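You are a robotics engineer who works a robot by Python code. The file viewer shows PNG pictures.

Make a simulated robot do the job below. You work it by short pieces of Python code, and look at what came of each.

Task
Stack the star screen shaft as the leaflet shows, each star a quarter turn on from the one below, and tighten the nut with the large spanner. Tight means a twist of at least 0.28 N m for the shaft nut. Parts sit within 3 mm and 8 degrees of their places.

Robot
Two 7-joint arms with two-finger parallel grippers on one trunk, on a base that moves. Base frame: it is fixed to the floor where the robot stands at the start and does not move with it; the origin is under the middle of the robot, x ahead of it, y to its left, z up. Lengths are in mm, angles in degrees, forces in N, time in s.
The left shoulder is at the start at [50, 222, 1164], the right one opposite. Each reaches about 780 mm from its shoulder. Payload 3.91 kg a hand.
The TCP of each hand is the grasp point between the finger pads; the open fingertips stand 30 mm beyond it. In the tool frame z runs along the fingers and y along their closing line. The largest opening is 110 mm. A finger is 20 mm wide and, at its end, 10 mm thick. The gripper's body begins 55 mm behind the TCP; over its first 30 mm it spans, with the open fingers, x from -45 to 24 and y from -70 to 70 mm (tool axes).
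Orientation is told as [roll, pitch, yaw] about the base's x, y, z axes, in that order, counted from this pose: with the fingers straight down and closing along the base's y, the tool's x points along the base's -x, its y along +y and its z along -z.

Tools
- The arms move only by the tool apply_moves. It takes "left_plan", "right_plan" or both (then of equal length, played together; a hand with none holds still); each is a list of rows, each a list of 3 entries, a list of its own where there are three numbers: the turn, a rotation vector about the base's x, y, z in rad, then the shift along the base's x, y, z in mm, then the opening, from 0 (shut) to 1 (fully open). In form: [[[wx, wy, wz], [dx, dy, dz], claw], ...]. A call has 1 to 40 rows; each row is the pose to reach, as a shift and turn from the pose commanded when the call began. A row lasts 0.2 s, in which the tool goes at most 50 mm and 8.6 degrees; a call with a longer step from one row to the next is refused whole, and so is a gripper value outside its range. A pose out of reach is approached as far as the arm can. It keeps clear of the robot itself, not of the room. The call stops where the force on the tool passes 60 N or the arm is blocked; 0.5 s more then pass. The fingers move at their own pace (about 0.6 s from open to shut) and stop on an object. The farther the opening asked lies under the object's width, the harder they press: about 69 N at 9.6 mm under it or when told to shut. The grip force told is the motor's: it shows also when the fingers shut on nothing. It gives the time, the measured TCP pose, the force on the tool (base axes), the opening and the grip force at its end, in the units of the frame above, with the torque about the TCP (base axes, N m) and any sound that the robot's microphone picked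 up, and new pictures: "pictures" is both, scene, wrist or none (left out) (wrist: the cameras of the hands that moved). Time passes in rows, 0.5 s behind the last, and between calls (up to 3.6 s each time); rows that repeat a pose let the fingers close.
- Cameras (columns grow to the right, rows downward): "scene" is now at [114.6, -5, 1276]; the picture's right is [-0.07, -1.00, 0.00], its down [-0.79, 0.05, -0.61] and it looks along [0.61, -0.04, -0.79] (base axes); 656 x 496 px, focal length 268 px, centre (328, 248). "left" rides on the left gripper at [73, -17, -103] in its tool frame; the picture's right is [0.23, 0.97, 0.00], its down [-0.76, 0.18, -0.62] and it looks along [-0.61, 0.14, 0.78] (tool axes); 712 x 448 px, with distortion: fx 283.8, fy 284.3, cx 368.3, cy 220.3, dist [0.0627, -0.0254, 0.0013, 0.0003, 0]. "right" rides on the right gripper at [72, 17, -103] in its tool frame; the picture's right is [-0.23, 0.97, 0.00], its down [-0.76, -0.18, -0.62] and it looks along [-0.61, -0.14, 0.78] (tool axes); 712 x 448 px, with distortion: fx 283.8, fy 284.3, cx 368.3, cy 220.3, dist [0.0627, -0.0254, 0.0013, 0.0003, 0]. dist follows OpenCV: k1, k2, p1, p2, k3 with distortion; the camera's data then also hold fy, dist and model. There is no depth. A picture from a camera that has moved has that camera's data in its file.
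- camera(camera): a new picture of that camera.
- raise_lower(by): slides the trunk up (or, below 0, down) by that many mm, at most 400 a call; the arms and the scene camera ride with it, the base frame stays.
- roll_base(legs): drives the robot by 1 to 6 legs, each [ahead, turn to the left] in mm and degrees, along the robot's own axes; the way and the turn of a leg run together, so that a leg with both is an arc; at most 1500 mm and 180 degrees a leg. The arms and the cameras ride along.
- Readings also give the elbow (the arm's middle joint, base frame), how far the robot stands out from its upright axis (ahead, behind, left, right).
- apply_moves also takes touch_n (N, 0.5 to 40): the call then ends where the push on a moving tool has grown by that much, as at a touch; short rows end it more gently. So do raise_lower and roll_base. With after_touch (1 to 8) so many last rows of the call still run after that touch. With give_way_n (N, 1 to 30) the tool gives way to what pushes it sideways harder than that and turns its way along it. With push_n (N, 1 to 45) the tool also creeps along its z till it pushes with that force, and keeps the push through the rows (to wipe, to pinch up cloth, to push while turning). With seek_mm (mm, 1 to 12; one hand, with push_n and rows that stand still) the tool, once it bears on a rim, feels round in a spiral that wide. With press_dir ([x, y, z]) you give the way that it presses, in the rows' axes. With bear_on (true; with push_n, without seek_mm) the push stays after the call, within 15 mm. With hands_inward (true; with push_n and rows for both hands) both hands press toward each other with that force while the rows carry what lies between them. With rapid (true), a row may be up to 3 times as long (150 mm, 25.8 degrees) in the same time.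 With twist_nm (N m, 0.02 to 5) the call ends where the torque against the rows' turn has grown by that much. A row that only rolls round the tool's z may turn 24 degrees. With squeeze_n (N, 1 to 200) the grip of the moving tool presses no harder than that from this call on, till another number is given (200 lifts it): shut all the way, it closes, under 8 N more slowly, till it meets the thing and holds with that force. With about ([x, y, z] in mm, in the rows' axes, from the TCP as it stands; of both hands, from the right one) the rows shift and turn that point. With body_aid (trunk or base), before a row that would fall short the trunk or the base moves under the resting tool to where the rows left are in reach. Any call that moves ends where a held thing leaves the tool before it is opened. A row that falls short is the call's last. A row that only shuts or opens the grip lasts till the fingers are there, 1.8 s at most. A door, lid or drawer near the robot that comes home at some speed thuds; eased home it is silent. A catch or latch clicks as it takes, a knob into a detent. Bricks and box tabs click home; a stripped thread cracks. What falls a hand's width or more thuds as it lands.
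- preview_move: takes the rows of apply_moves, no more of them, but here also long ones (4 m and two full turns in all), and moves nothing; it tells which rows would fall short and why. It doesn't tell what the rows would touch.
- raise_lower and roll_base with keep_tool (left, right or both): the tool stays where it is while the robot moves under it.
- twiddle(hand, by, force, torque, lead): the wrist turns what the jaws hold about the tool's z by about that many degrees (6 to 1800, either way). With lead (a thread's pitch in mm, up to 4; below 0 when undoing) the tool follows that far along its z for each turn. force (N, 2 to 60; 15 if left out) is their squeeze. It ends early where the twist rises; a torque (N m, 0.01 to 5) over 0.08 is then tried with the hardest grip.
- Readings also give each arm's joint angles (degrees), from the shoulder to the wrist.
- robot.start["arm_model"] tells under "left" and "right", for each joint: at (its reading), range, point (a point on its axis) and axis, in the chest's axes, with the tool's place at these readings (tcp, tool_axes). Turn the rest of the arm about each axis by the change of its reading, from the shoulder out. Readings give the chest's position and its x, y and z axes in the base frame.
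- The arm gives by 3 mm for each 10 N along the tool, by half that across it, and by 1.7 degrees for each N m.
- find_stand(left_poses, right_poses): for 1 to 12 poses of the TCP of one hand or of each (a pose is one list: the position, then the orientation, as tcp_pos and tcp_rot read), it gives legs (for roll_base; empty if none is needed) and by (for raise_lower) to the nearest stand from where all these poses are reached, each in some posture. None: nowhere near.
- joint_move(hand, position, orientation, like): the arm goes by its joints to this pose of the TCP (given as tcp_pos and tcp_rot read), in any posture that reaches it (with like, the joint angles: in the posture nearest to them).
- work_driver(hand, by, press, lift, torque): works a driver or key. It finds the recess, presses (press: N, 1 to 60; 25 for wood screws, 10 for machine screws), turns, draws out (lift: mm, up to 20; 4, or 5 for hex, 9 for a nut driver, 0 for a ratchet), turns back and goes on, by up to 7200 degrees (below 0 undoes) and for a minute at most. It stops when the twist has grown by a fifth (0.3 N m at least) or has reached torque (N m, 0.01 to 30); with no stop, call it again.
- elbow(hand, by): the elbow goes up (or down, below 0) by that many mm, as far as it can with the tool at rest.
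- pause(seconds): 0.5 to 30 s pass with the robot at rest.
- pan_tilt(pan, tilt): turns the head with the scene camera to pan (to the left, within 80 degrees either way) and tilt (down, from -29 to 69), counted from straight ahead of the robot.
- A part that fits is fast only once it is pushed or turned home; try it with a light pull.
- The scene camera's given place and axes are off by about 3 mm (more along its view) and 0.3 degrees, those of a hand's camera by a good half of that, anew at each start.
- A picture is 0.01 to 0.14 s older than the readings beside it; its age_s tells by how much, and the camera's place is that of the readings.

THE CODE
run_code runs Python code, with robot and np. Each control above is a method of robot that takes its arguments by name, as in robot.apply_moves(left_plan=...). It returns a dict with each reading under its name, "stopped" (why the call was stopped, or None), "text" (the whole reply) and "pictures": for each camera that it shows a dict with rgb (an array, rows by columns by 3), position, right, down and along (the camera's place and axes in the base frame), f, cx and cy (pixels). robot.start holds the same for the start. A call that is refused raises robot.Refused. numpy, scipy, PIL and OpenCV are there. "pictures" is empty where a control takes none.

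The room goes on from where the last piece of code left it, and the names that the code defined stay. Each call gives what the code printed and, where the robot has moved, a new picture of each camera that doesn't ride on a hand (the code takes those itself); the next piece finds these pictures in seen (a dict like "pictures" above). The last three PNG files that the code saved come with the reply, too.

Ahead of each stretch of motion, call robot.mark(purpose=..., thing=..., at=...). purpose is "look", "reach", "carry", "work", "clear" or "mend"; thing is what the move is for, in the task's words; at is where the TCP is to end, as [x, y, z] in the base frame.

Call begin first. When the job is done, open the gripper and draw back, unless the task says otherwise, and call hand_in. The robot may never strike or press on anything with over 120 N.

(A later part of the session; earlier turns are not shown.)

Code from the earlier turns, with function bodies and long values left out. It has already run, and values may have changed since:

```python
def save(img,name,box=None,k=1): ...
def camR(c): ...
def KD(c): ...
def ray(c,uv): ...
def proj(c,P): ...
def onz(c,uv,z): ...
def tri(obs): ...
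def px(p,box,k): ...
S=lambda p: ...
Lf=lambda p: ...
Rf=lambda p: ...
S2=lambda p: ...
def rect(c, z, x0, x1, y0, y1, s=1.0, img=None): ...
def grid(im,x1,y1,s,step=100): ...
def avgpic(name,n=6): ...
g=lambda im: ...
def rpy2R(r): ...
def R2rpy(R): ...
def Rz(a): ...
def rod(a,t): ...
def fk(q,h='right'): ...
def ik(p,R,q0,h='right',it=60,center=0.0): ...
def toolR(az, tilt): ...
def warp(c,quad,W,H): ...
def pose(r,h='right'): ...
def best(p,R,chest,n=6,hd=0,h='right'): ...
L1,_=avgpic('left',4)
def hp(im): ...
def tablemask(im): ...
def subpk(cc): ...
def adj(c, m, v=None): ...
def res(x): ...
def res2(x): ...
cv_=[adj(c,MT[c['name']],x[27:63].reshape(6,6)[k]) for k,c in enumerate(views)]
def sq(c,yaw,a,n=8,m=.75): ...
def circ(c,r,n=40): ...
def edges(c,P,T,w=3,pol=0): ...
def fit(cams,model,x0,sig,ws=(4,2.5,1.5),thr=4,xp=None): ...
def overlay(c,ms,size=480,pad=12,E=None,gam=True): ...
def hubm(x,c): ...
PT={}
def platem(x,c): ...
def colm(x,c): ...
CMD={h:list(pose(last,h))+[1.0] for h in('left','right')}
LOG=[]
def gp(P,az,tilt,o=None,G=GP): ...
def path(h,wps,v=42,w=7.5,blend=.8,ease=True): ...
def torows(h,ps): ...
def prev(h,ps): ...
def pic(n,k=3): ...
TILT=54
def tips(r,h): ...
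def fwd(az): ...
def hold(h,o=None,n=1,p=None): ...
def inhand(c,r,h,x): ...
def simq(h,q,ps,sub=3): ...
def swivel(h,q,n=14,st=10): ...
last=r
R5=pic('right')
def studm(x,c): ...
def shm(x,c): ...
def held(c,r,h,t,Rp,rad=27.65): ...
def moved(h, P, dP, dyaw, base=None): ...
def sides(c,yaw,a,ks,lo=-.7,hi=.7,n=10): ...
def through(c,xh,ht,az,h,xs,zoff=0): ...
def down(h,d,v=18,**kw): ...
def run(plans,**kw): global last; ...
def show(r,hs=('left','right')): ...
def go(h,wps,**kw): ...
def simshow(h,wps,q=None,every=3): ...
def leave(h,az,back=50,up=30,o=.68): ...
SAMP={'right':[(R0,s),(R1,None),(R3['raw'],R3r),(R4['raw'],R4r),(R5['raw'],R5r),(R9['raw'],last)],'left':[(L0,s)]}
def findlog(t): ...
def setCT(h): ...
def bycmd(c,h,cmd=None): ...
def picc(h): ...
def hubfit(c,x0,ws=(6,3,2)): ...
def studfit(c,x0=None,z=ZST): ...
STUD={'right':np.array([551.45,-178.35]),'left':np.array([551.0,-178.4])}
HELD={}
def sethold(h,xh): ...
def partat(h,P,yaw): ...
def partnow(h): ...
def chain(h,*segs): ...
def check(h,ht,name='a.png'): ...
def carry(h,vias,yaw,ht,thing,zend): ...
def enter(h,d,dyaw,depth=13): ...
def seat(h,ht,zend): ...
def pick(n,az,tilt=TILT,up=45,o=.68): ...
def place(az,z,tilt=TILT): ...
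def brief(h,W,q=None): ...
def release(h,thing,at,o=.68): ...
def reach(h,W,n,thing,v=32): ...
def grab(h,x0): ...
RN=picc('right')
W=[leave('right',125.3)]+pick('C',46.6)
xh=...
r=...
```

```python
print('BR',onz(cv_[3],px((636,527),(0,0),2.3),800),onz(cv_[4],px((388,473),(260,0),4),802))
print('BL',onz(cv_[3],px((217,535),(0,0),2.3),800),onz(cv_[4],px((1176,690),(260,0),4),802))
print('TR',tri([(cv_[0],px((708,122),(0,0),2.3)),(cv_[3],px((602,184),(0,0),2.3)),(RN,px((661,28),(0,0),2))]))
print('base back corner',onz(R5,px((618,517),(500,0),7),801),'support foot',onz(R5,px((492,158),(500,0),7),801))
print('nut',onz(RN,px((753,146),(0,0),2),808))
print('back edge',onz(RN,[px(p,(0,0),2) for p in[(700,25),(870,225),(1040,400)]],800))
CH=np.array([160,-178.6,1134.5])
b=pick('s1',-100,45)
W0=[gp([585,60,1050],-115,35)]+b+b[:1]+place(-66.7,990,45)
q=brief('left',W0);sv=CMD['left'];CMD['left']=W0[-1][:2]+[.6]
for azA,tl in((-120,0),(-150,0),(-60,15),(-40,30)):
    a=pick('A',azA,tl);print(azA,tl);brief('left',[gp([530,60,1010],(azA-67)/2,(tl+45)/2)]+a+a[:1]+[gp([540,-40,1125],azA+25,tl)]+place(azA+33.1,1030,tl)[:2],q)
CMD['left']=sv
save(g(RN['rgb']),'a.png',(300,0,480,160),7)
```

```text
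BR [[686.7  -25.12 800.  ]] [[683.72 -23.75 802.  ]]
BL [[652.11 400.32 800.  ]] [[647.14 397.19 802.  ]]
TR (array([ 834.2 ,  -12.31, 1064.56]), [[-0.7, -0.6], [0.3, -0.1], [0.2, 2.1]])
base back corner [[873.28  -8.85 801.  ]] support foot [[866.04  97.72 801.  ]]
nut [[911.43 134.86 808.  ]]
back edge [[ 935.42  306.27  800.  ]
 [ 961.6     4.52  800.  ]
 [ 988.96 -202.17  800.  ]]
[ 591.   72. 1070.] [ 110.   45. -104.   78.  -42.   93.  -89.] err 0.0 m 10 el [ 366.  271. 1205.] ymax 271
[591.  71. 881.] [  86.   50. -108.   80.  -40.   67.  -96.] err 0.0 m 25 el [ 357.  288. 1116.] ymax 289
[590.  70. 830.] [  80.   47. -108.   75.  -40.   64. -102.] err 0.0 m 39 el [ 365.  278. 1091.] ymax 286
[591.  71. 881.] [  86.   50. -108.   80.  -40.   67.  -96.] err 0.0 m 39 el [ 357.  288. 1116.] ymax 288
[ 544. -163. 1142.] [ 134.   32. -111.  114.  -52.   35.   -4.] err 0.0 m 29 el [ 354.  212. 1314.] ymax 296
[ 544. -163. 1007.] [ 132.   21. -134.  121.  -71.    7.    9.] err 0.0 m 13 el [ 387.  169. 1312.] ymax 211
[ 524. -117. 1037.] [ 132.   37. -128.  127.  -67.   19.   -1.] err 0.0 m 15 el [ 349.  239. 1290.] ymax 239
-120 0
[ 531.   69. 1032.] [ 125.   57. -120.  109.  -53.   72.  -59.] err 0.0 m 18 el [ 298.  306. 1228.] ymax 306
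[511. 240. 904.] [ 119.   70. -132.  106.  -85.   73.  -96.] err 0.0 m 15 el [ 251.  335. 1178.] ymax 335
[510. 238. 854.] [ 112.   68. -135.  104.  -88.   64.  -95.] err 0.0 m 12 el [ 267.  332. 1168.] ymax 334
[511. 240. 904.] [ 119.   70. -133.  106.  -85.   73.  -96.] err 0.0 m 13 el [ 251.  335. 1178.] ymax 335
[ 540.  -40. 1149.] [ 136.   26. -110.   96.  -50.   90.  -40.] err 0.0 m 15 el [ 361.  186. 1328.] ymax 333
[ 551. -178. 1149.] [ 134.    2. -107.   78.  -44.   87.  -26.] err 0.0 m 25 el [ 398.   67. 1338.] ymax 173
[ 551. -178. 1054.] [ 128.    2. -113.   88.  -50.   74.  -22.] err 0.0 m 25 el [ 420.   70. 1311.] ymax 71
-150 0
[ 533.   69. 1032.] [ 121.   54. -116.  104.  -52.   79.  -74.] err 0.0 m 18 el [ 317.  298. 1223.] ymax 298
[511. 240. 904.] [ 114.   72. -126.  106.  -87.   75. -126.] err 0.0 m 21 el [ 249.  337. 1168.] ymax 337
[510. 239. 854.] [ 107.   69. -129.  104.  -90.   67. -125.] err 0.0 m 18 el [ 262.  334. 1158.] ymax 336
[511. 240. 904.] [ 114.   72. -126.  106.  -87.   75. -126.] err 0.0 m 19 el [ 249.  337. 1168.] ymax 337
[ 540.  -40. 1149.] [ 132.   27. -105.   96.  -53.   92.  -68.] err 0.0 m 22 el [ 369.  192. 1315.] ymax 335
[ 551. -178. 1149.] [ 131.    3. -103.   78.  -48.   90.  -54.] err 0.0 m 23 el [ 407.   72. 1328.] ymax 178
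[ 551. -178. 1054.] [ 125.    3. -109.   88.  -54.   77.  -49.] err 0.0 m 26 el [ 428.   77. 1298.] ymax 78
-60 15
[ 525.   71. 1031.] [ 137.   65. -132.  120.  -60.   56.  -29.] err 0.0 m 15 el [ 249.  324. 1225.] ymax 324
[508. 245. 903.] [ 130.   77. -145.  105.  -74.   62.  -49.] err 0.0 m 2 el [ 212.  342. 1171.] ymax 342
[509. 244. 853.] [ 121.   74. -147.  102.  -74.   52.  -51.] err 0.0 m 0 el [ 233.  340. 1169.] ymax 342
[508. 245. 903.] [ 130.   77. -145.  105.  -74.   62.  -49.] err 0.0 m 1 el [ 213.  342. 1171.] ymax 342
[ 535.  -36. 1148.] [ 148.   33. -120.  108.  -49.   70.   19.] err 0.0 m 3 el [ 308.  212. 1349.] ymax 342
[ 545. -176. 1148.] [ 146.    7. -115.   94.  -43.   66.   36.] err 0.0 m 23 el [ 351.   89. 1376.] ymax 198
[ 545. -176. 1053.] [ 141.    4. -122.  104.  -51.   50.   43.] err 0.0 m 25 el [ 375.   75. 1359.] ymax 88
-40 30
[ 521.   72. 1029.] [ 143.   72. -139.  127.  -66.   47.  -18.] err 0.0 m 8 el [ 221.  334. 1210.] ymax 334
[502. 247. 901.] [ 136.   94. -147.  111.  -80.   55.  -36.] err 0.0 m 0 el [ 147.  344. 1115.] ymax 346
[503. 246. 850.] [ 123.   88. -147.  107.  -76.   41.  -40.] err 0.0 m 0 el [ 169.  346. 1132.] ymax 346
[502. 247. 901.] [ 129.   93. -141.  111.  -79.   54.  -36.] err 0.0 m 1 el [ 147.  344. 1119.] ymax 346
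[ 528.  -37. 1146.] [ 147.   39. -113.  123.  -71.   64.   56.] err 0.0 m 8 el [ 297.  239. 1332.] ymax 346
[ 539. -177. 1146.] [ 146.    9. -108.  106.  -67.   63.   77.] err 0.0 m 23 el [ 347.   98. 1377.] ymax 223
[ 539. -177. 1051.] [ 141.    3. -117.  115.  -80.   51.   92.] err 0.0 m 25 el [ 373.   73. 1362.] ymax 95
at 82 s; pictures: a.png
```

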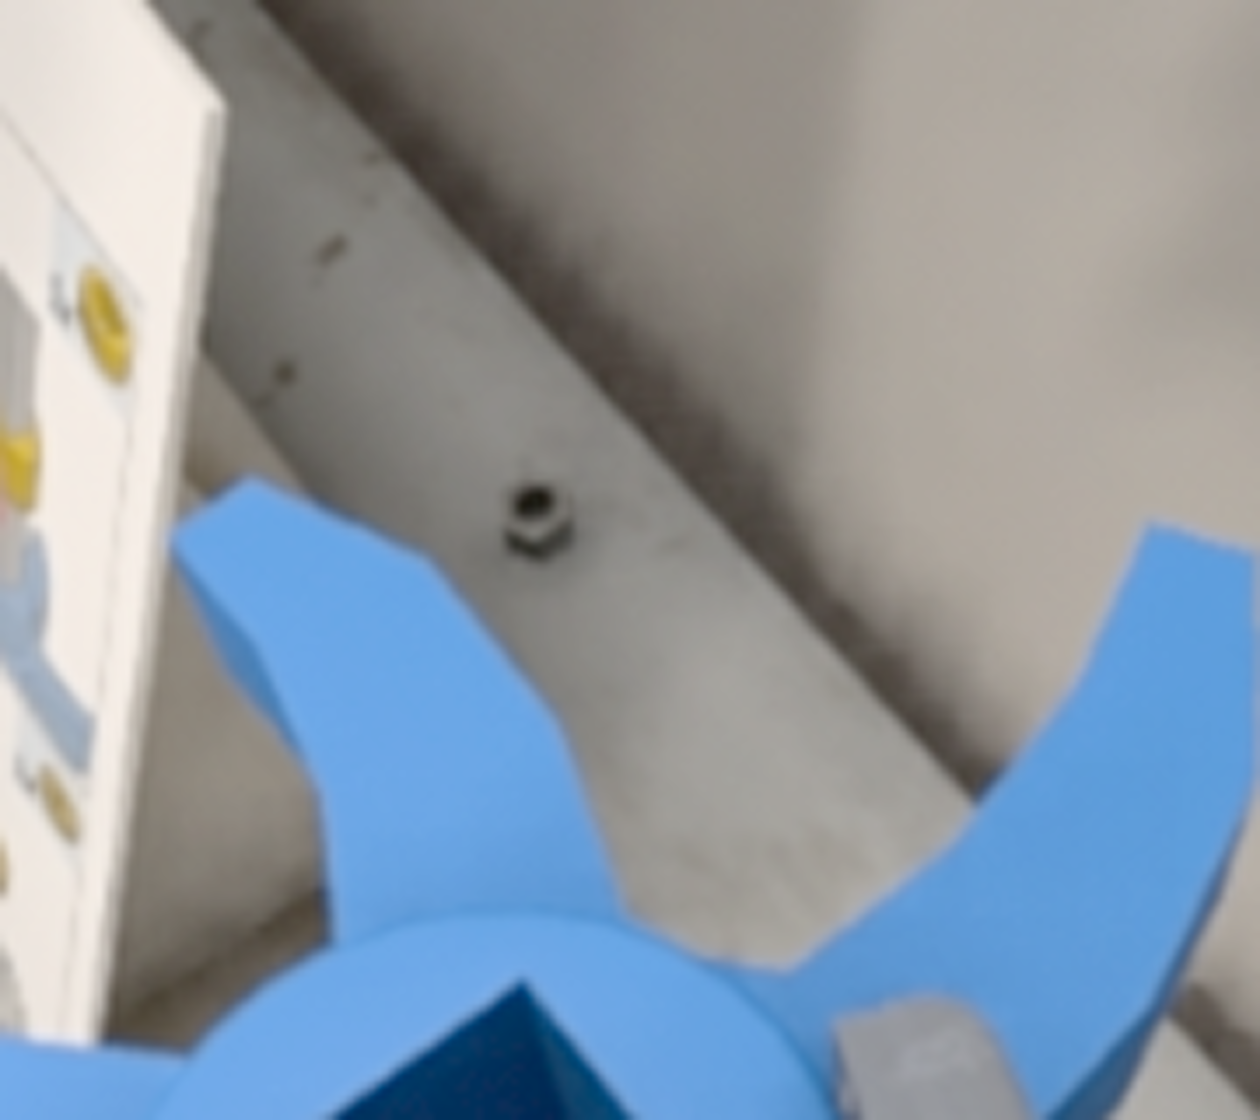

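```python
print('wall',onz(cv_[0],[px(p,(0,0),2.3) for p in[(527,740),(521,900),(517,1005),(529,1018)]],0))
print('wall',onz(cv_[3],[px(p,(0,0),2.3) for p in[(437,890),(405,1000),(390,1060)]],0))
sv=CMD['left'];CMD['left']=W0[-1][:2]+[.6]
for azA,tl in((-150,33),(-140,38),(-165,30)):
    a=pick('A',azA,tl);b=pick('sp',-110,25);print(azA,tl)
    brief('left',[gp([560,60,1000],-115,(tl+45)/2)]+a+a[:1]+[gp([545,-40,1125],azA+25,tl)]+place(azA+33.1,1030,tl)+[gp([465,5,1050],-110,25)]+b+[gp([465,5,1100],-110,25)]+place(-134,1055,25),q)
CMD['left']=sv
```

```text
wall [[667.41 445.67   0.  ]
 [355.96 410.25   0.  ]
 [195.35 392.09   0.  ]
 [175.82 369.17   0.  ]]
wall [[466.22 435.13   0.  ]
 [297.73 427.02   0.  ]
 [218.13 419.2    0.  ]]
-150 33
[ 566.   74. 1019.] [ 106.   50. -107.   85.  -41.   86.  -92.] err 0.0 m 19 el [ 349.  289. 1184.] ymax 298
[522. 246. 900.] [  95.   55. -114.   70.  -62.  100. -146.] err 0.0 m 15 el [ 335.  303. 1142.] ymax 303
[521. 246. 850.] [  89.   53. -115.   66.  -62.   94. -149.] err 0.0 m 16 el [ 345.  297. 1122.] ymax 302
[522. 246. 900.] [  95.   55. -114.   70.  -62.  100. -146.] err 0.0 m 15 el [ 335.  303. 1142.] ymax 303
[ 552.  -29. 1145.] [ 119.   34. -101.   84.  -34.   94.  -80.] err 0.0 m 14 el [ 386.  228. 1254.] ymax 304
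[ 557. -167. 1145.] [ 120.   17. -100.   81.  -33.   79.  -64.] err 0.0 m 23 el [ 423.  149. 1275.] ymax 220
[ 557. -167. 1050.] [ 112.   19. -105.   89.  -39.   67.  -66.] err 0.0 m 38 el [ 437.  160. 1237.] ymax 160
[ 579. -122. 1080.] [ 113.   23. -104.   83.  -37.   76.  -71.] err 0.0 m 39 el [ 426.  179. 1242.] ymax 179
[ 468.   15. 1072.] [ 127.   56. -111.  118.  -46.   77.  -62.] err 0.0 m 26 el [ 299.  301. 1238.] ymax 301
[465.   5. 892.] [ 107.   52. -125.  121.  -68.   53.  -63.] err 0.0 m 21 el [ 340.  296. 1180.] ymax 304
[465.   3. 841.] [ 100.   49. -128.  118.  -73.   46.  -64.] err 0.0 m 19 el [ 356.  288. 1158.] ymax 295
[ 468.   15. 1122.] [ 132.   54. -108.  113.  -40.   83.  -61.] err 0.0 m 20 el [ 296.  295. 1256.] ymax 303
[ 558. -171. 1147.] [ 121.    9. -100.   72.  -35.   90.  -79.] err 0.0 m 25 el [ 432.  108. 1284.] ymax 281
[ 558. -171. 1077.] [ 115.   11. -104.   79.  -39.   81.  -79.] err 0.0 m 27 el [ 443.  119. 1258.] ymax 119
[ 593. -135. 1107.] [ 116.   11. -104.   69.  -39.   90.  -86.] err 0.0 m 25 el [ 441.  123. 1260.] ymax 123
-140 38
[ 567.   74. 1018.] [ 104.   50. -106.   84.  -39.   87.  -93.] err 0.0 m 19 el [ 350.  290. 1179.] ymax 299
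[522. 249. 899.] [  92.   55. -113.   63.  -56.  102. -142.] err 0.0 m 13 el [ 337.  302. 1134.] ymax 303
[521. 248. 848.] [  86.   52. -113.   59.  -56.   97. -145.] err 0.0 m 14 el [ 347.  295. 1112.] ymax 301
[522. 249. 899.] [  92.   55. -113.   63.  -56.  102. -142.] err 0.0 m 13 el [ 337.  302. 1134.] ymax 302
[ 551.  -27. 1144.] [ 118.   39. -100.   88.  -33.   87.  -73.] err 0.0 m 13 el [ 372.  249. 1244.] ymax 306
[ 555. -164. 1144.] [ 120.   23. -100.   88.  -32.   70.  -56.] err 0.0 m 30 el [ 413.  176. 1271.] ymax 242
[ 555. -164. 1049.] [ 112.   24. -106.   95.  -39.   59.  -59.] err 0.0 m 41 el [ 427.  184. 1233.] ymax 184
[ 570. -116. 1079.] [ 113.   30. -105.   92.  -36.   67.  -63.] err 0.0 m 41 el [ 410.  209. 1237.] ymax 209
[ 468.   15. 1072.] [ 126.   56. -111.  118.  -46.   77.  -62.] err 0.0 m 26 el [ 300.  302. 1237.] ymax 302
[465.   5. 892.] [ 106.   52. -124.  121.  -68.   53.  -63.] err 0.0 m 21 el [ 339.  297. 1178.] ymax 304
[465.   3. 841.] [ 100.   50. -127.  118.  -73.   47.  -64.] err 0.0 m 20 el [ 355.  289. 1157.] ymax 295
[ 468.   15. 1122.] [ 131.   54. -108.  113.  -40.   84.  -61.] err 0.0 m 21 el [ 297.  295. 1255.] ymax 304
[ 558. -171. 1147.] [ 121.    9. -100.   72.  -35.   90.  -79.] err 0.0 m 25 el [ 432.  108. 1283.] ymax 282
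[ 558. -171. 1077.] [ 115.   11. -104.   79.  -40.   81.  -79.] err 0.0 m 27 el [ 443.  120. 1256.] ymax 120
[ 593. -135. 1107.] [ 116.   11. -103.   69.  -39.   91.  -86.] err 0.0 m 24 el [ 441.  123. 1259.] ymax 123
-165 30
[ 566.   73. 1019.] [ 107.   50. -108.   86.  -42.   86.  -91.] err 0.0 m 19 el [ 349.  289. 1187.] ymax 297
[523. 243. 901.] [  97.   54. -114.   74.  -68.  100. -155.] err 0.0 m 15 el [ 340.  300. 1148.] ymax 300
[521. 242. 850.] [  90.   52. -115.   71.  -69.   94. -157.] err 0.0 m 15 el [ 348.  295. 1128.] ymax 299
[523. 243. 901.] [  97.   54. -114.   74.  -68.  100. -155.] err 0.0 m 15 el [ 340.  300. 1148.] ymax 300
[ 554.  -32. 1146.] [ 118.   29. -100.   78.  -36.  102.  -93.] err 0.0 m 12 el [ 403.  203. 1260.] ymax 300
[ 559. -169. 1146.] [119.  11. -99.  72. -33.  89. -78.] err 0.0 m 15 el [ 435.  118. 1274.] ymax 194
[ 559. -169. 1051.] [ 111.   13. -104.   81.  -39.   78.  -80.] err 0.0 m 28 el [ 449.  131. 1236.] ymax 131
[ 592. -132. 1081.] [ 112.   14. -104.   71.  -37.   87.  -86.] err 0.0 m 28 el [ 446.  136. 1240.] ymax 136
[ 468.   15. 1072.] [ 128.   56. -112.  118.  -45.   77.  -62.] err 0.0 m 26 el [ 298.  301. 1241.] ymax 301
[465.   5. 892.] [ 108.   52. -126.  121.  -67.   52.  -64.] err 0.0 m 21 el [ 341.  295. 1182.] ymax 303
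[465.   3. 841.] [ 101.   49. -129.  118.  -72.   46.  -65.] err 0.0 m 18 el [ 357.  287. 1161.] ymax 294
[ 468.   15. 1122.] [ 133.   54. -109.  113.  -40.   83.  -61.] err 0.0 m 19 el [ 295.  294. 1259.] ymax 303
[ 558. -171. 1147.] [ 121.    9. -101.   72.  -34.   90.  -79.] err 0.0 m 25 el [ 431.  108. 1286.] ymax 281
[ 558. -171. 1077.] [ 116.   11. -105.   79.  -38.   81.  -80.] err 0.0 m 27 el [ 442.  119. 1260.] ymax 119
[ 593. -135. 1107.] [ 116.   11. -104.   69.  -38.   90.  -86.] err 0.0 m 25 el [ 440.  122. 1262.] ymax 122
at 82 s; pictures: none, as the robot has not moved
```

```python
LP=np.array([l[2]['left_tcp_pos']+l[2]['left_tcp_rot'] for l in LOG if l[2]['time']>15]);print(LP.mean(0),LP.std(0),LP[-5:].mean(0),CMD['left'][0])
CMD['left']=[LP.mean(0)[:3],rpy2R(LP.mean(0)[3:]),1.0]
SAMP['left'].append((L1,{'left_tcp_pos':[573.7,-42.3,1233.0],'left_tcp_rot':LP.mean(0)[3:]}))
c=pic('left');SAMP['left'].append((c['raw'],{'left_tcp_pos':LP.mean(0)[:3],'left_tcp_rot':LP.mean(0)[3:]}));setCT('left')
def pick(n,az,tilt=TILT,up=45,o=.68):
    P=PT[n];t=np.radians(tilt);low=6*np.cos(t)+10*np.sin(t)
    return [gp(P[:3]+[0,0,up],az,tilt,o),gp(P[:3]+[0,0,low-17.3]+(1.5 if tilt>50 else .5)*fwd(az),az,tilt,o)]
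WR=[leave('right',96.4),gp([560,-420,1030],96.4,TILT)]
b=pick('s1',-100,45);WL=[gp([585,60,1050],-115,35,.8)]+b[:1]
pr=path('right',WR,v=32);pl=path('left',WL,v=36)
print(prev('right',pr),prev('left',path('left',WL+b[1:],v=36)))
release('right','third star',WR[-1][0])
robot.mark(purpose='reach',thing='third spacer',at=b[1][0].tolist())
r=run({'right':path('right',WR,v=32),'left':pl})
c=picc('left');setCT('left');c=bycmd(c,'left');x=hubfit(c,PT['s1'],(8,3,2));print(x,PT['s1']);print(hubfit(c,PT['sp'],(8,3,2)),PT['sp'])
save(g(c['rgb']),'a.png',k=2)
p,R,_=CMD['left'];w=last['left_gripper_width']/2+1.25
P=p+np.array([[x_,y,z] for y in(-w,w) for x_ in(-10,10) for z in (30,20,10,0)])@R.T
save(np.hstack([overlay(c,[(P[:8],)],500,25),overlay(c,[(P[8:],)],500,25)]),'b.png')
```

```text
[ 573.81  -43.14 1203.41    0.     -0.11    7.6 ] [0.09 0.11 0.07 0.   0.03 0.  ] [ 573.76  -43.24 1203.44    0.     -0.12    7.6 ] [ 573.7  -41.6 1204.3]
[  73.43  -16.8  -102.53] [[0.227, 0.974, 0.0], [-0.762, 0.178, -0.623], [-0.607, 0.141, 0.782]]
every row is in reach every row is in reach
right rows 1 err [-0.44 -0.57 -0.12] [-0.19 -0.08 -0.09]
t 82.8 stopped: None chest [160.6, -177.9, 1134.3]
right [552.1, -196.7, 986.4] [0.1, 53.8, -83.4] F [0.4, -0.4, -0.5] T [-0.01, -0.04, -0.02] w 74.7 0.1 q [75.2, 56.9, -79.8, 117.7, -65.4, 46.5, -42.1] el [439.6, -609.2, 1092.3]
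   left_mean force : [0.14, -0.02, -0.19]
   right_mean force : [0.14, -0.42, 0.04]
right rows 16 err [-0.56 -0.3   2.49] [-0.19 -0.08  0.12]
left rows 16 err [-1.88 -0.21  0.6 ] [ 0.06 -0.23 -0.09]
t 86.5 stopped: None chest [159.8, -178.4, 1134.4]
right [561.6, -439.6, 1046.6] [0.1, 53.8, -83.4] F [0.2, 0.6, -0.4] T [-0.03, -0.02, -0.03] w 74.7 0.0 q [71.4, 87.9, -66.7, 103.1, -37.5, 80.1, -76.6] el [305.7, -680.5, 1133.3]
left [588.7, 71.1, 881.7] [-0.3, 44.9, 79.7] F [-0.2, -0.8, -0.7] T [0.03, -0.02, 0.01] w 75.1 0.0 q [86.0, 50.0, -107.1, 79.7, -40.4, 67.2, -96.6] el [356.7, 291.0, 1116.2]
[  72.61  -16.88 -102.59] [[0.227, 0.974, -0.0], [-0.762, 0.177, -0.623], [-0.606, 0.141, 0.783]]
[588.3   54.17 818.16 -26.34  30.79  27.69] [587.63  54.6  819.13 -26.65  30.17  27.72]
[461.97  -5.73 824.47  30.82  30.8   27.68] [461.59  -4.68 825.06  30.58  29.89  27.66]
at 86 s; pictures: scene, a.png, b.png
```

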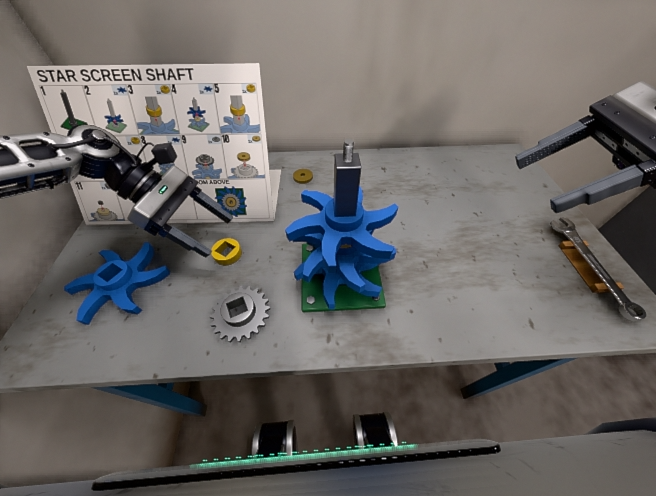

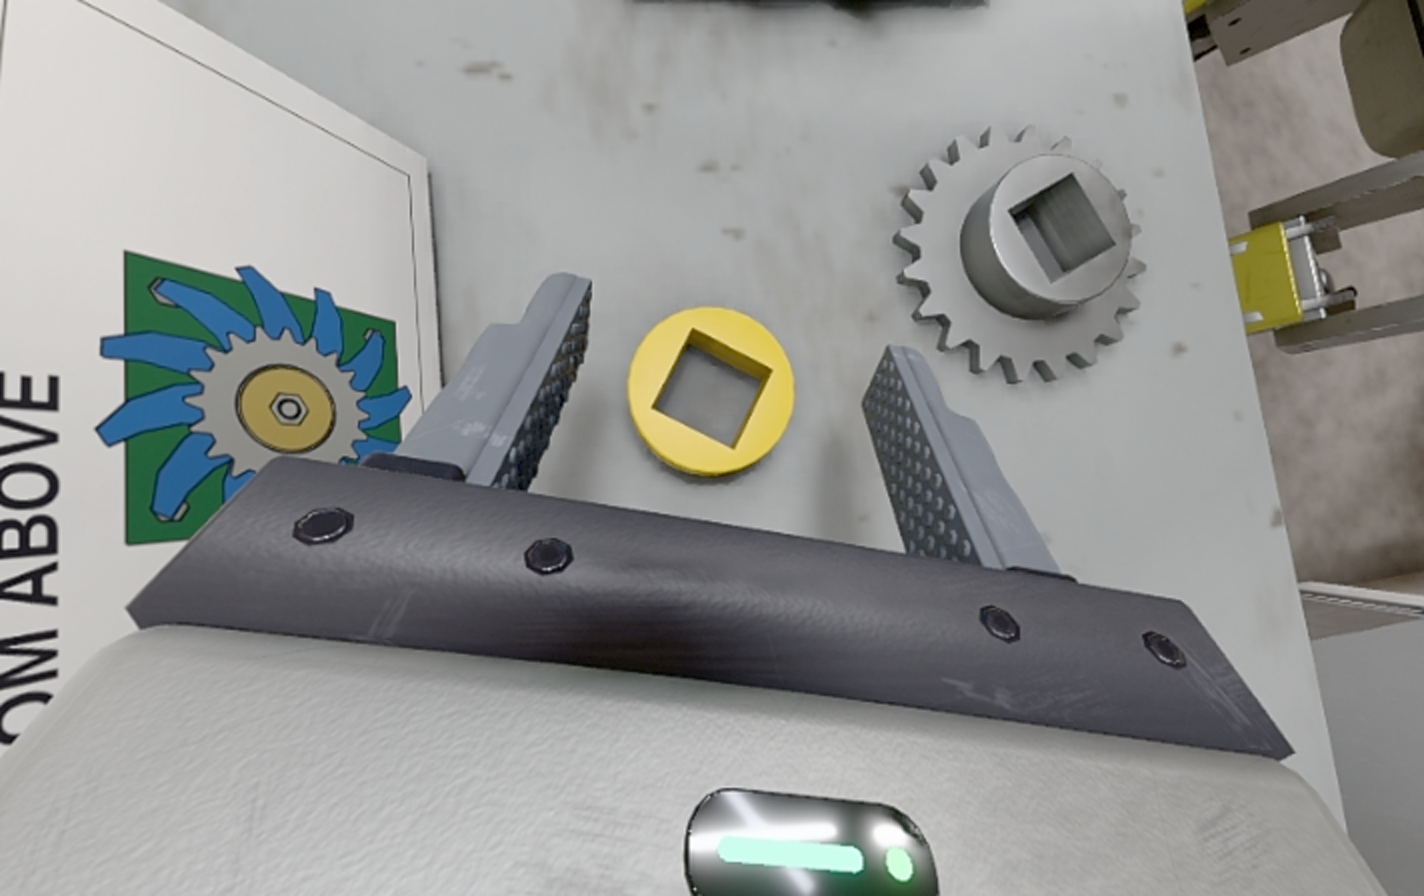

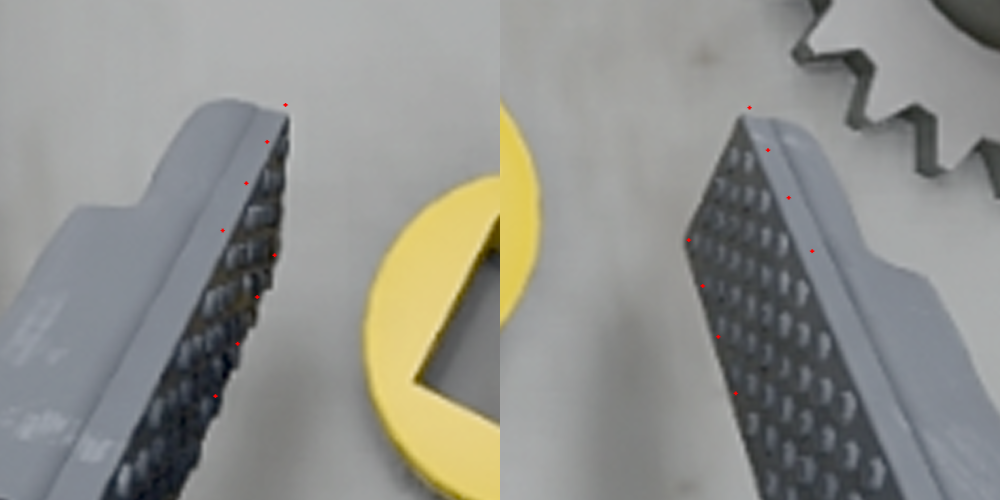

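```python
LS=c
r=go('left',b[1:],v=20)
xh=grab('left',x)
# leaflet top view: corners TL,TR,BR,BL of the plate
def wq(c,quad,W=700): return g(warp(c,[px(p,(0,0),2) for p in quad],W,W))
save(np.hstack([wq(LS,[(127,544),(125,251),(394,322),(406,520)]),g(rect(cv_[1],805,401.6,521.6,-64.7,55.3,700/120))]),'a.png')
```

```text
left rows 4 err [-0.19  0.98 -1.52] [ 0.07 -0.16 -0.16]
t 87.8 stopped: None chest [159.8, -178.4, 1134.4]
left [590.3, 71.8, 828.6] [-0.2, 44.9, 79.7] F [-0.8, 0.1, 0.8] T [0.0, -0.01, 0.03] w 75.1 0.0 q [79.1, 46.9, -106.4, 74.0, -40.6, 64.8, -101.9] el [362.5, 280.0, 1088.9]
left rows 1 err [-0.19  0.98 -1.62] [ 0.07 -0.16 -0.06]
t 88.7 stopped: None chest [159.8, -178.4, 1134.4]
left [590.3, 71.8, 828.5] [-0.2, 44.9, 79.8] F [1.2, -0.4, 1.4] T [-0.03, 0.0, 0.03] w 53.4 68.6 q [79.0, 46.8, -106.5, 74.0, -40.6, 64.8, -101.9] el [362.5, 280.0, 1088.9]
   left_mean force : [-0.06, 0.07, -0.18]
   right_mean force : [-0.01, 0.18, 0.22]
held [587.43  54.3  818.76 -26.4   30.8   27.68] [ 3.85  0.15 19.91]
at 89 s; pictures: scene, a.png
```

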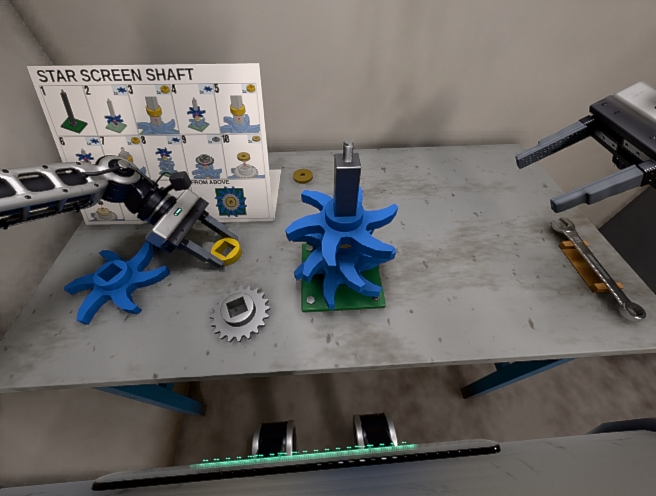

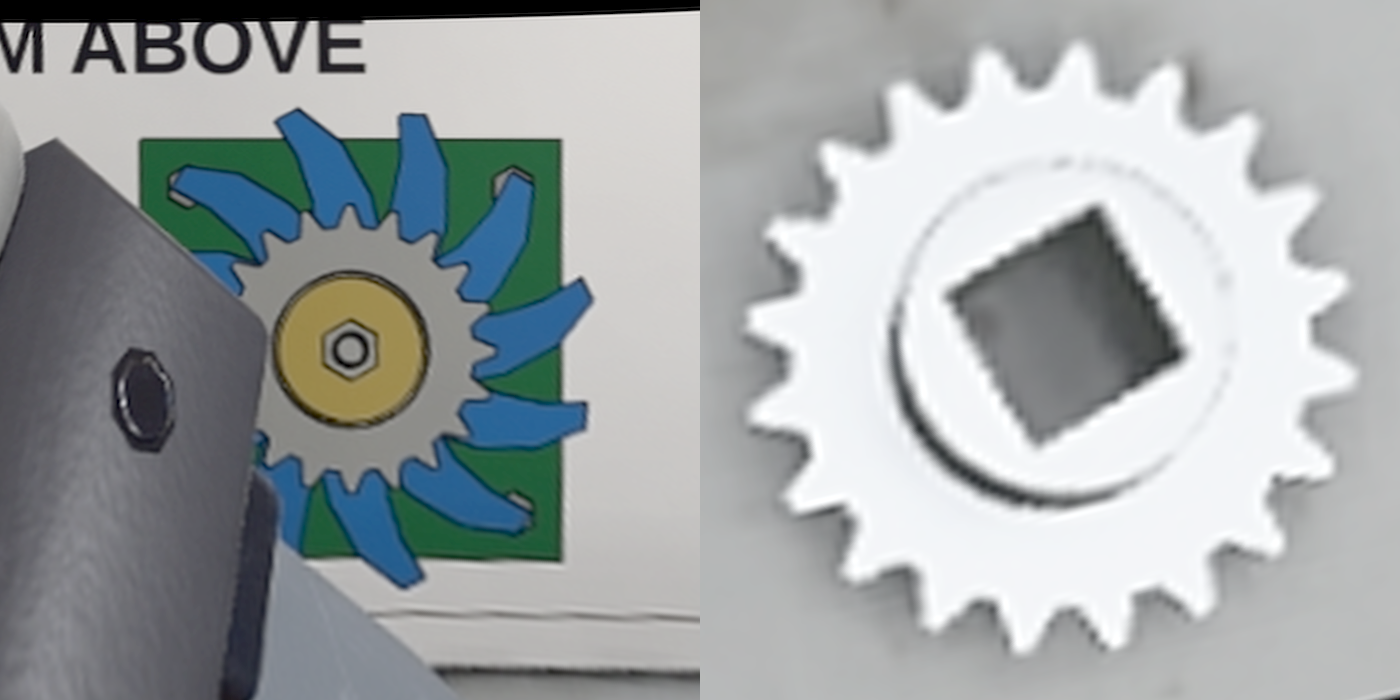

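```python
c,xh,xs_=carry('left',[partat('left',xh[:3]+[0,0,50],xh[3]),partat('left',[570,-45,1050],-8),partat('left',[560,-115,1116],3)],6.6,20,'third spacer',977)
```

```text
left rows 17 err [-0.97  1.78 -0.66] [ 0.1   0.27 -0.21]
t 92.5 stopped: None chest [159.8, -178.4, 1134.3]
left [543.6, -161.1, 1092.7] [0.3, 44.8, 113.0] F [-0.5, -0.6, -1.1] T [0.0, -0.02, 0.0] w 53.6 68.9 q [131.2, 30.8, -116.4, 117.8, -58.2, 28.1, -1.5] el [362.5, 210.0, 1300.8]
hub [ 551.17 -178.34 1081.99    6.72   30.79   27.7 ] stud [ 551.51 -179.21 1082.67    4.93] offset [ 0.35 -0.88]
at 93 s; pictures: scene, a.png
```

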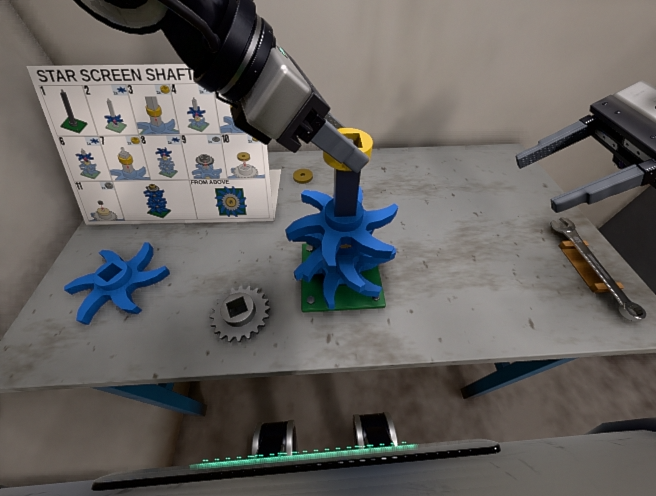

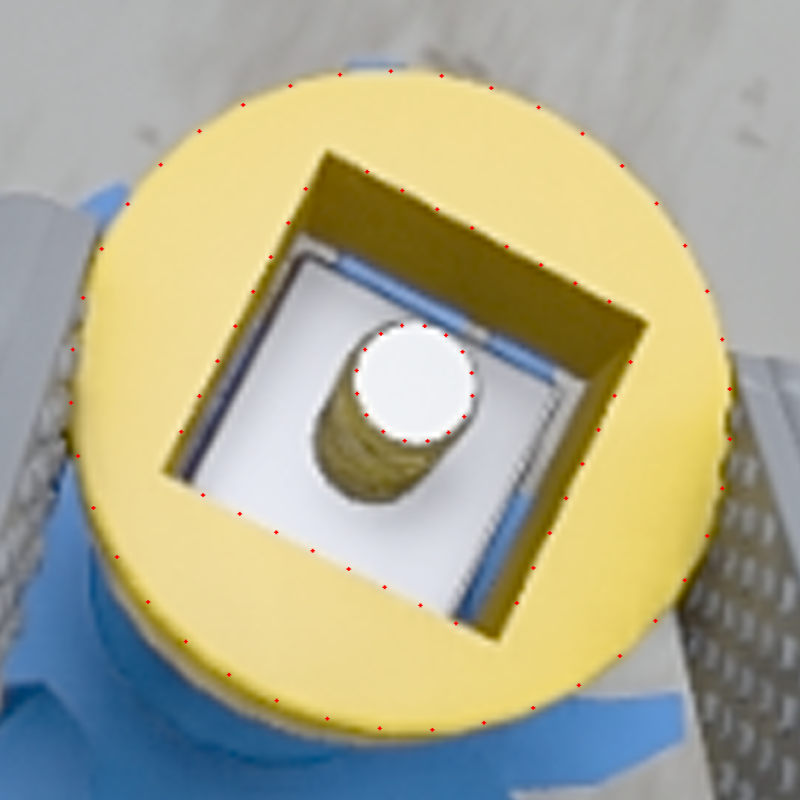

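```python
STUD['left']=np.array([551.5,-179.1])
r=enter('left',(.35,-.85),-.1)
if not r['stopped']: r=seat('left',20,976.8)
a=pick('A',-145,35)
W=[leave('left',-67,48,28),gp([565,40,1000],-112,40)]+a
brief('left',W);print(prev('left',path('left',W)))
```

```text
left rows 2 err [-1.15  1.32  0.74] [-0.06  0.13 -0.14]
t 93.5 stopped: None chest [159.9, -178.5, 1134.2]
left [543.8, -162.4, 1081.1] [0.2, 45.0, 112.9] F [-0.1, -1.1, -0.2] T [-0.03, 0.01, -0.01] w 53.6 69.4 q [130.6, 30.1, -118.2, 118.5, -60.2, 25.7, -0.5] el [369.8, 210.2, 1301.3]
left rows 5 err [0.15 0.32 0.93] [-0.06  0.13 -0.14]
t 94.9 stopped: None chest [159.8, -178.4, 1134.2]
left [545.1, -163.4, 1013.1] [0.2, 45.0, 112.9] F [-0.3, 0.9, -0.5] T [0.0, 0.01, 0.01] w 53.6 68.6 q [129.1, 23.8, -129.9, 120.6, -71.5, 11.5, 7.0] el [389.0, 179.3, 1300.4]
left rows 4 err [-0.65 -0.08  4.33] [-0.21 -0.01 -0.27]
  cmd set on the line, off 1.5 [ 544.95 -163.72 1007.52]
t 96.3 stopped: stopped in row 4 (left hand): the force on the tool changed by as much as was asked; the commanded pose now lies on the row's line, as far along as the tool got chest [159.8, -178.4, 1134.2]
left [544.3, -163.8, 1007.5] [0.1, 45.2, 112.7] F [-0.8, -0.5, 0.4] T [0.0, -0.04, 0.0] w 53.6 69.4 q [129.7, 22.5, -131.8, 120.7, -72.8, 9.2, 8.4] el [392.6, 178.4, 1303.5]
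bottom of the part at 976.1500000000002
[ 526. -120. 1036.] [ 131.   37. -127.  127.  -68.   20.   -1.] err 0.0 m 16 el [ 353.  239. 1286.] ymax 239
[ 571.   54. 1018.] [ 105.   49. -106.   87.  -40.   83.  -88.] err 0.0 m 19 el [ 354.  286. 1181.] ymax 295
[522. 248. 900.] [  93.   55. -112.   67.  -59.  101. -143.] err 0.0 m 14 el [ 335.  304. 1138.] ymax 304
[522. 247. 848.] [  87.   52. -113.   63.  -59.   95. -147.] err 0.0 m 15 el [ 345.  296. 1116.] ymax 302
every row is in reach
at 96 s; pictures: scene
```

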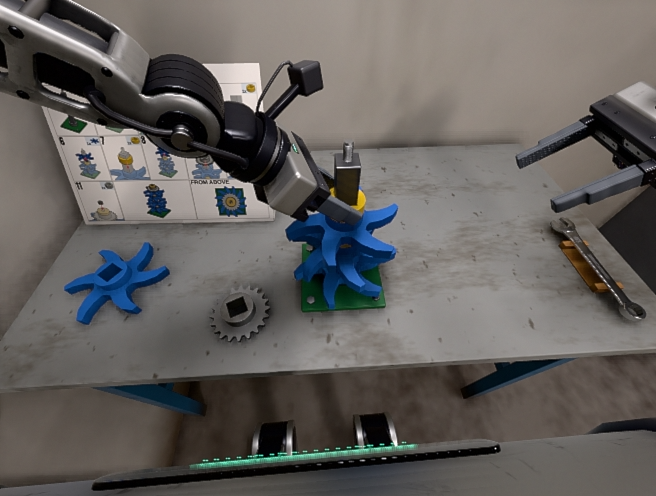

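```python
W[-1][0]=W[-1][0]+1.5*fwd(-145)
release('left','third spacer',W[0][0])
c,xh=reach('left',W,'A','fourth star',v=34)
```

```text
left rows 1 err [-0.65 -0.08 -0.02] [-0.21 -0.01 -0.27]
t 96.8 stopped: None chest [159.8, -178.4, 1134.2]
left [544.3, -163.8, 1007.5] [0.1, 45.2, 112.7] F [-0.1, 0.4, 0.4] T [0.01, 0.0, -0.01] w 74.3 0.0 q [129.7, 22.5, -131.8, 120.7, -72.8, 9.1, 8.4] el [392.6, 178.4, 1303.5]
   left_mean force : [0.51, -0.01, -0.34]
   right_mean force : [0.16, -0.14, -0.1]
left rows 17 err [-0.67  3.64  0.12] [-0.36  0.23  0.12]
t 100.5 stopped: None chest [158.7, -179.3, 1135.6]
left [519.9, 250.1, 848.4] [-0.2, 35.4, 35.0] F [-0.1, 1.1, 3.8] T [-0.12, 0.01, -0.03] w 74.3 0.0 q [86.5, 52.4, -113.1, 62.3, -59.4, 95.7, -147.5] el [346.5, 297.1, 1115.0]
seen [511.45 237.76 833.58 -26.75  30.81  27.6 ] was [510.93 239.71 835.27 -26.49  30.26  27.61] in tool [ 1.77 -1.9  19.18]
at 101 s; pictures: scene, a.png
```

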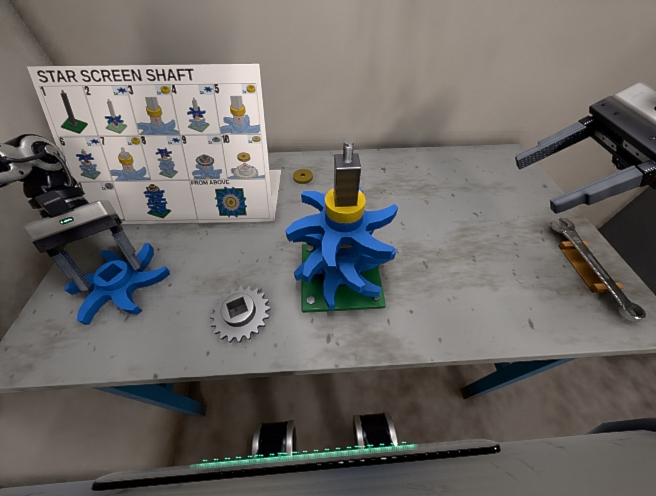

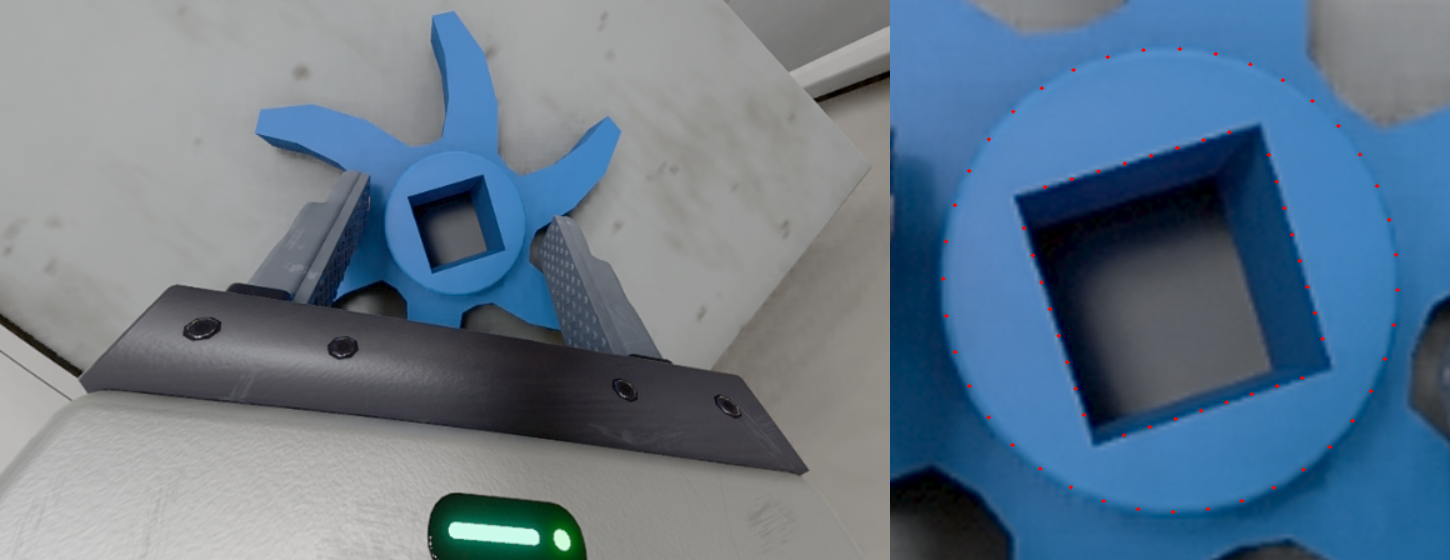

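```python
p,R,o=CMD['left'];p1=p+[0,0,1.8]-1.5*R[:,1]
r=run({'left':[[p1,R,.62],[p1,R,0]]})
c=picc('left');xh=hubfit(c,xh);sethold('left',xh);print(xh,HELD['left'][0])
c,xh,xs_=carry('left',[partat('left',xh[:3]+[0,0,45],xh[3]),partat('left',[550,-45,1128],0)],6.6,36,'fourth star',997)
```

```text
left rows 2 err [-0.93  1.57  0.12] [ 0.  -0.   0.1]
t 101.5 stopped: None chest [158.9, -179.2, 1135.5]
left [520.5, 246.8, 850.2] [0.0, 35.0, 35.1] F [-0.4, -0.7, -0.2] T [-0.03, 0.04, 0.04] w 54.5 69.1 q [86.8, 52.5, -113.0, 63.2, -59.6, 95.4, -146.8] el [344.0, 292.8, 1115.0]
[510.95 238.   835.   -26.83  30.81  27.59] [ 1.78  0.08 19.65]
left rows 19 err [-1.65  1.29 -0.28] [-0.16  0.15  0.11]
t 105.7 stopped: None chest [159.6, -178.5, 1134.8]
left [554.6, -166.0, 1112.8] [0.1, 35.2, 68.6] F [0.4, -0.3, -2.4] T [0.01, -0.03, -0.03] w 54.5 68.6 q [116.8, 20.6, -101.4, 87.8, -35.1, 70.3, -59.7] el [423.6, 167.6, 1259.1]
hub [ 551.36 -178.91 1097.16    6.81   30.81   27.57] stud [ 552.74 -178.9  1082.67    4.9 ] offset [1.38 0.01]
at 106 s; pictures: scene, a.png
```

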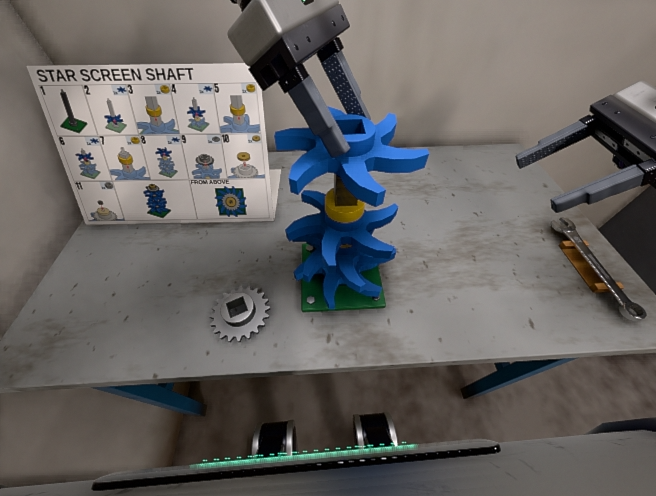

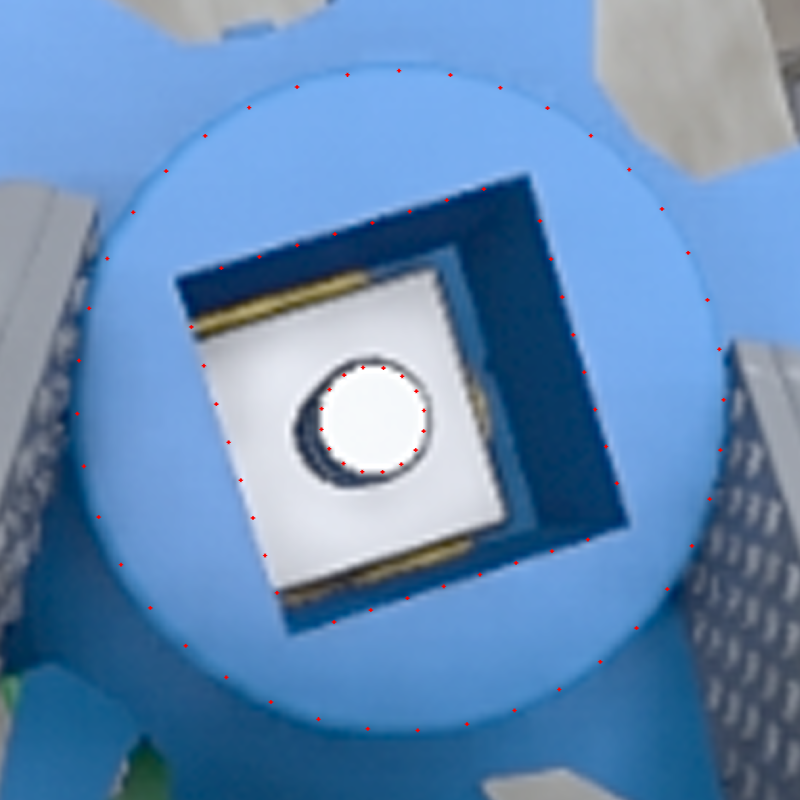

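```python
r=enter('left',(1.35,.1),-.2)
if not r['stopped']: r=seat('left',36,996.3)
STUD['left']=np.array([552.4,-178.9])
a=pick('sp',-100,35)
for w_ in a: w_[0]=w_[0]+1.5*fwd(-100)+[0,0,1.5]
W=[leave('left',-111.6,50,25),gp([490,-25,1030],-100,35)]+a
brief('left',W);print(prev('left',path('left',W)))
print('sprocket plate', tri([(LS,px((1008,384),(0,0),2)),(cv_[1],proj(cv_[1],onz(LS,px((1008,384),(0,0),2),806))[0])]))
save(np.hstack([g(rect(c_,807,401.6,521.6,-64.7,55.3,4)) for c_ in (LS,cv_[1],cv_[3])]),'a.png')
```

```text
left rows 2 err [-0.44  0.61  5.32] [-0.12  0.23 -0.14]
  cmd set on the line, off 1.4 [ 557.64 -167.21 1105.3 ]
t 107.1 stopped: stopped in row 2 (left hand): the force on the tool changed by as much as was asked; the commanded pose now lies on the row's line, as far along as the tool got chest [159.6, -178.6, 1134.8]
left [557.2, -166.6, 1105.4] [0.2, 35.2, 68.2] F [-1.6, -0.8, -2.3] T [0.04, 0.08, -0.01] w 54.5 69.4 q [115.8, 20.4, -101.4, 87.5, -35.7, 70.2, -60.4] el [423.1, 167.2, 1252.7]
[ 576. -121. 1130.] [ 117.   25. -101.   83.  -35.   78.  -65.] err 0.0 m 37 el [ 415.  186. 1257.] ymax 186
[ 492.  -11. 1050.] [ 119.   56. -110.  117.  -45.   66.  -57.] err 0.0 m 27 el [ 311.  304. 1216.] ymax 304
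[464.   7. 891.] [ 102.   60. -123.  121.  -63.   48.  -65.] err 0.0 m 22 el [ 308.  317. 1158.] ymax 317
[464.   7. 840.] [  95.   57. -125.  117.  -65.   41.  -69.] err 0.0 m 22 el [ 324.  310. 1138.] ymax 315
every row is in reach
sprocket plate (array([472.81,  48.07, 806.  ]), [[0.0, -0.0], [-0.0, -0.0]])
at 107 s; pictures: scene, a.png
```

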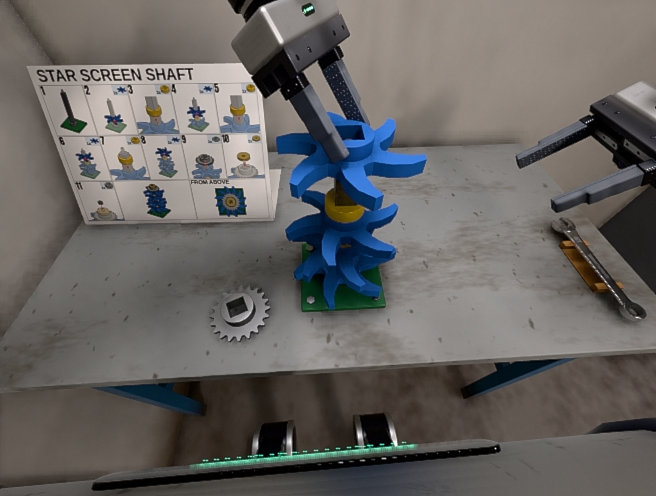

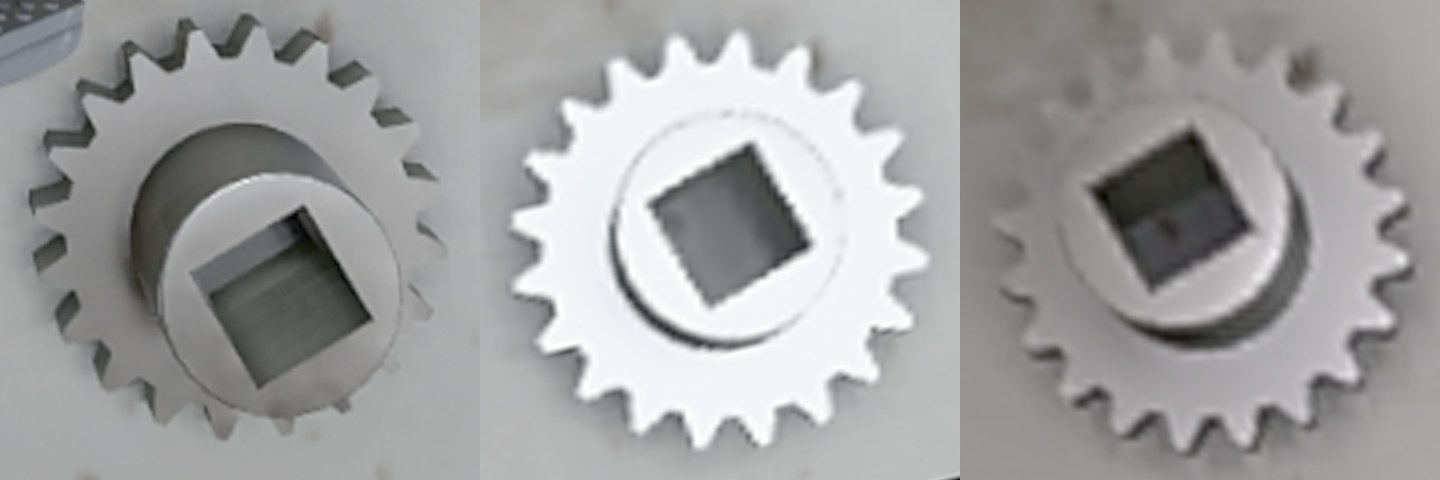

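```python
c,xh,xs_=check('left',36)
```

```text
hub [ 552.9  -178.82 1089.86    6.22   30.82   27.54] stud [ 552.24 -178.68 1082.67    4.88] offset [-0.67  0.14]
at 107 s; pictures: a.png
```

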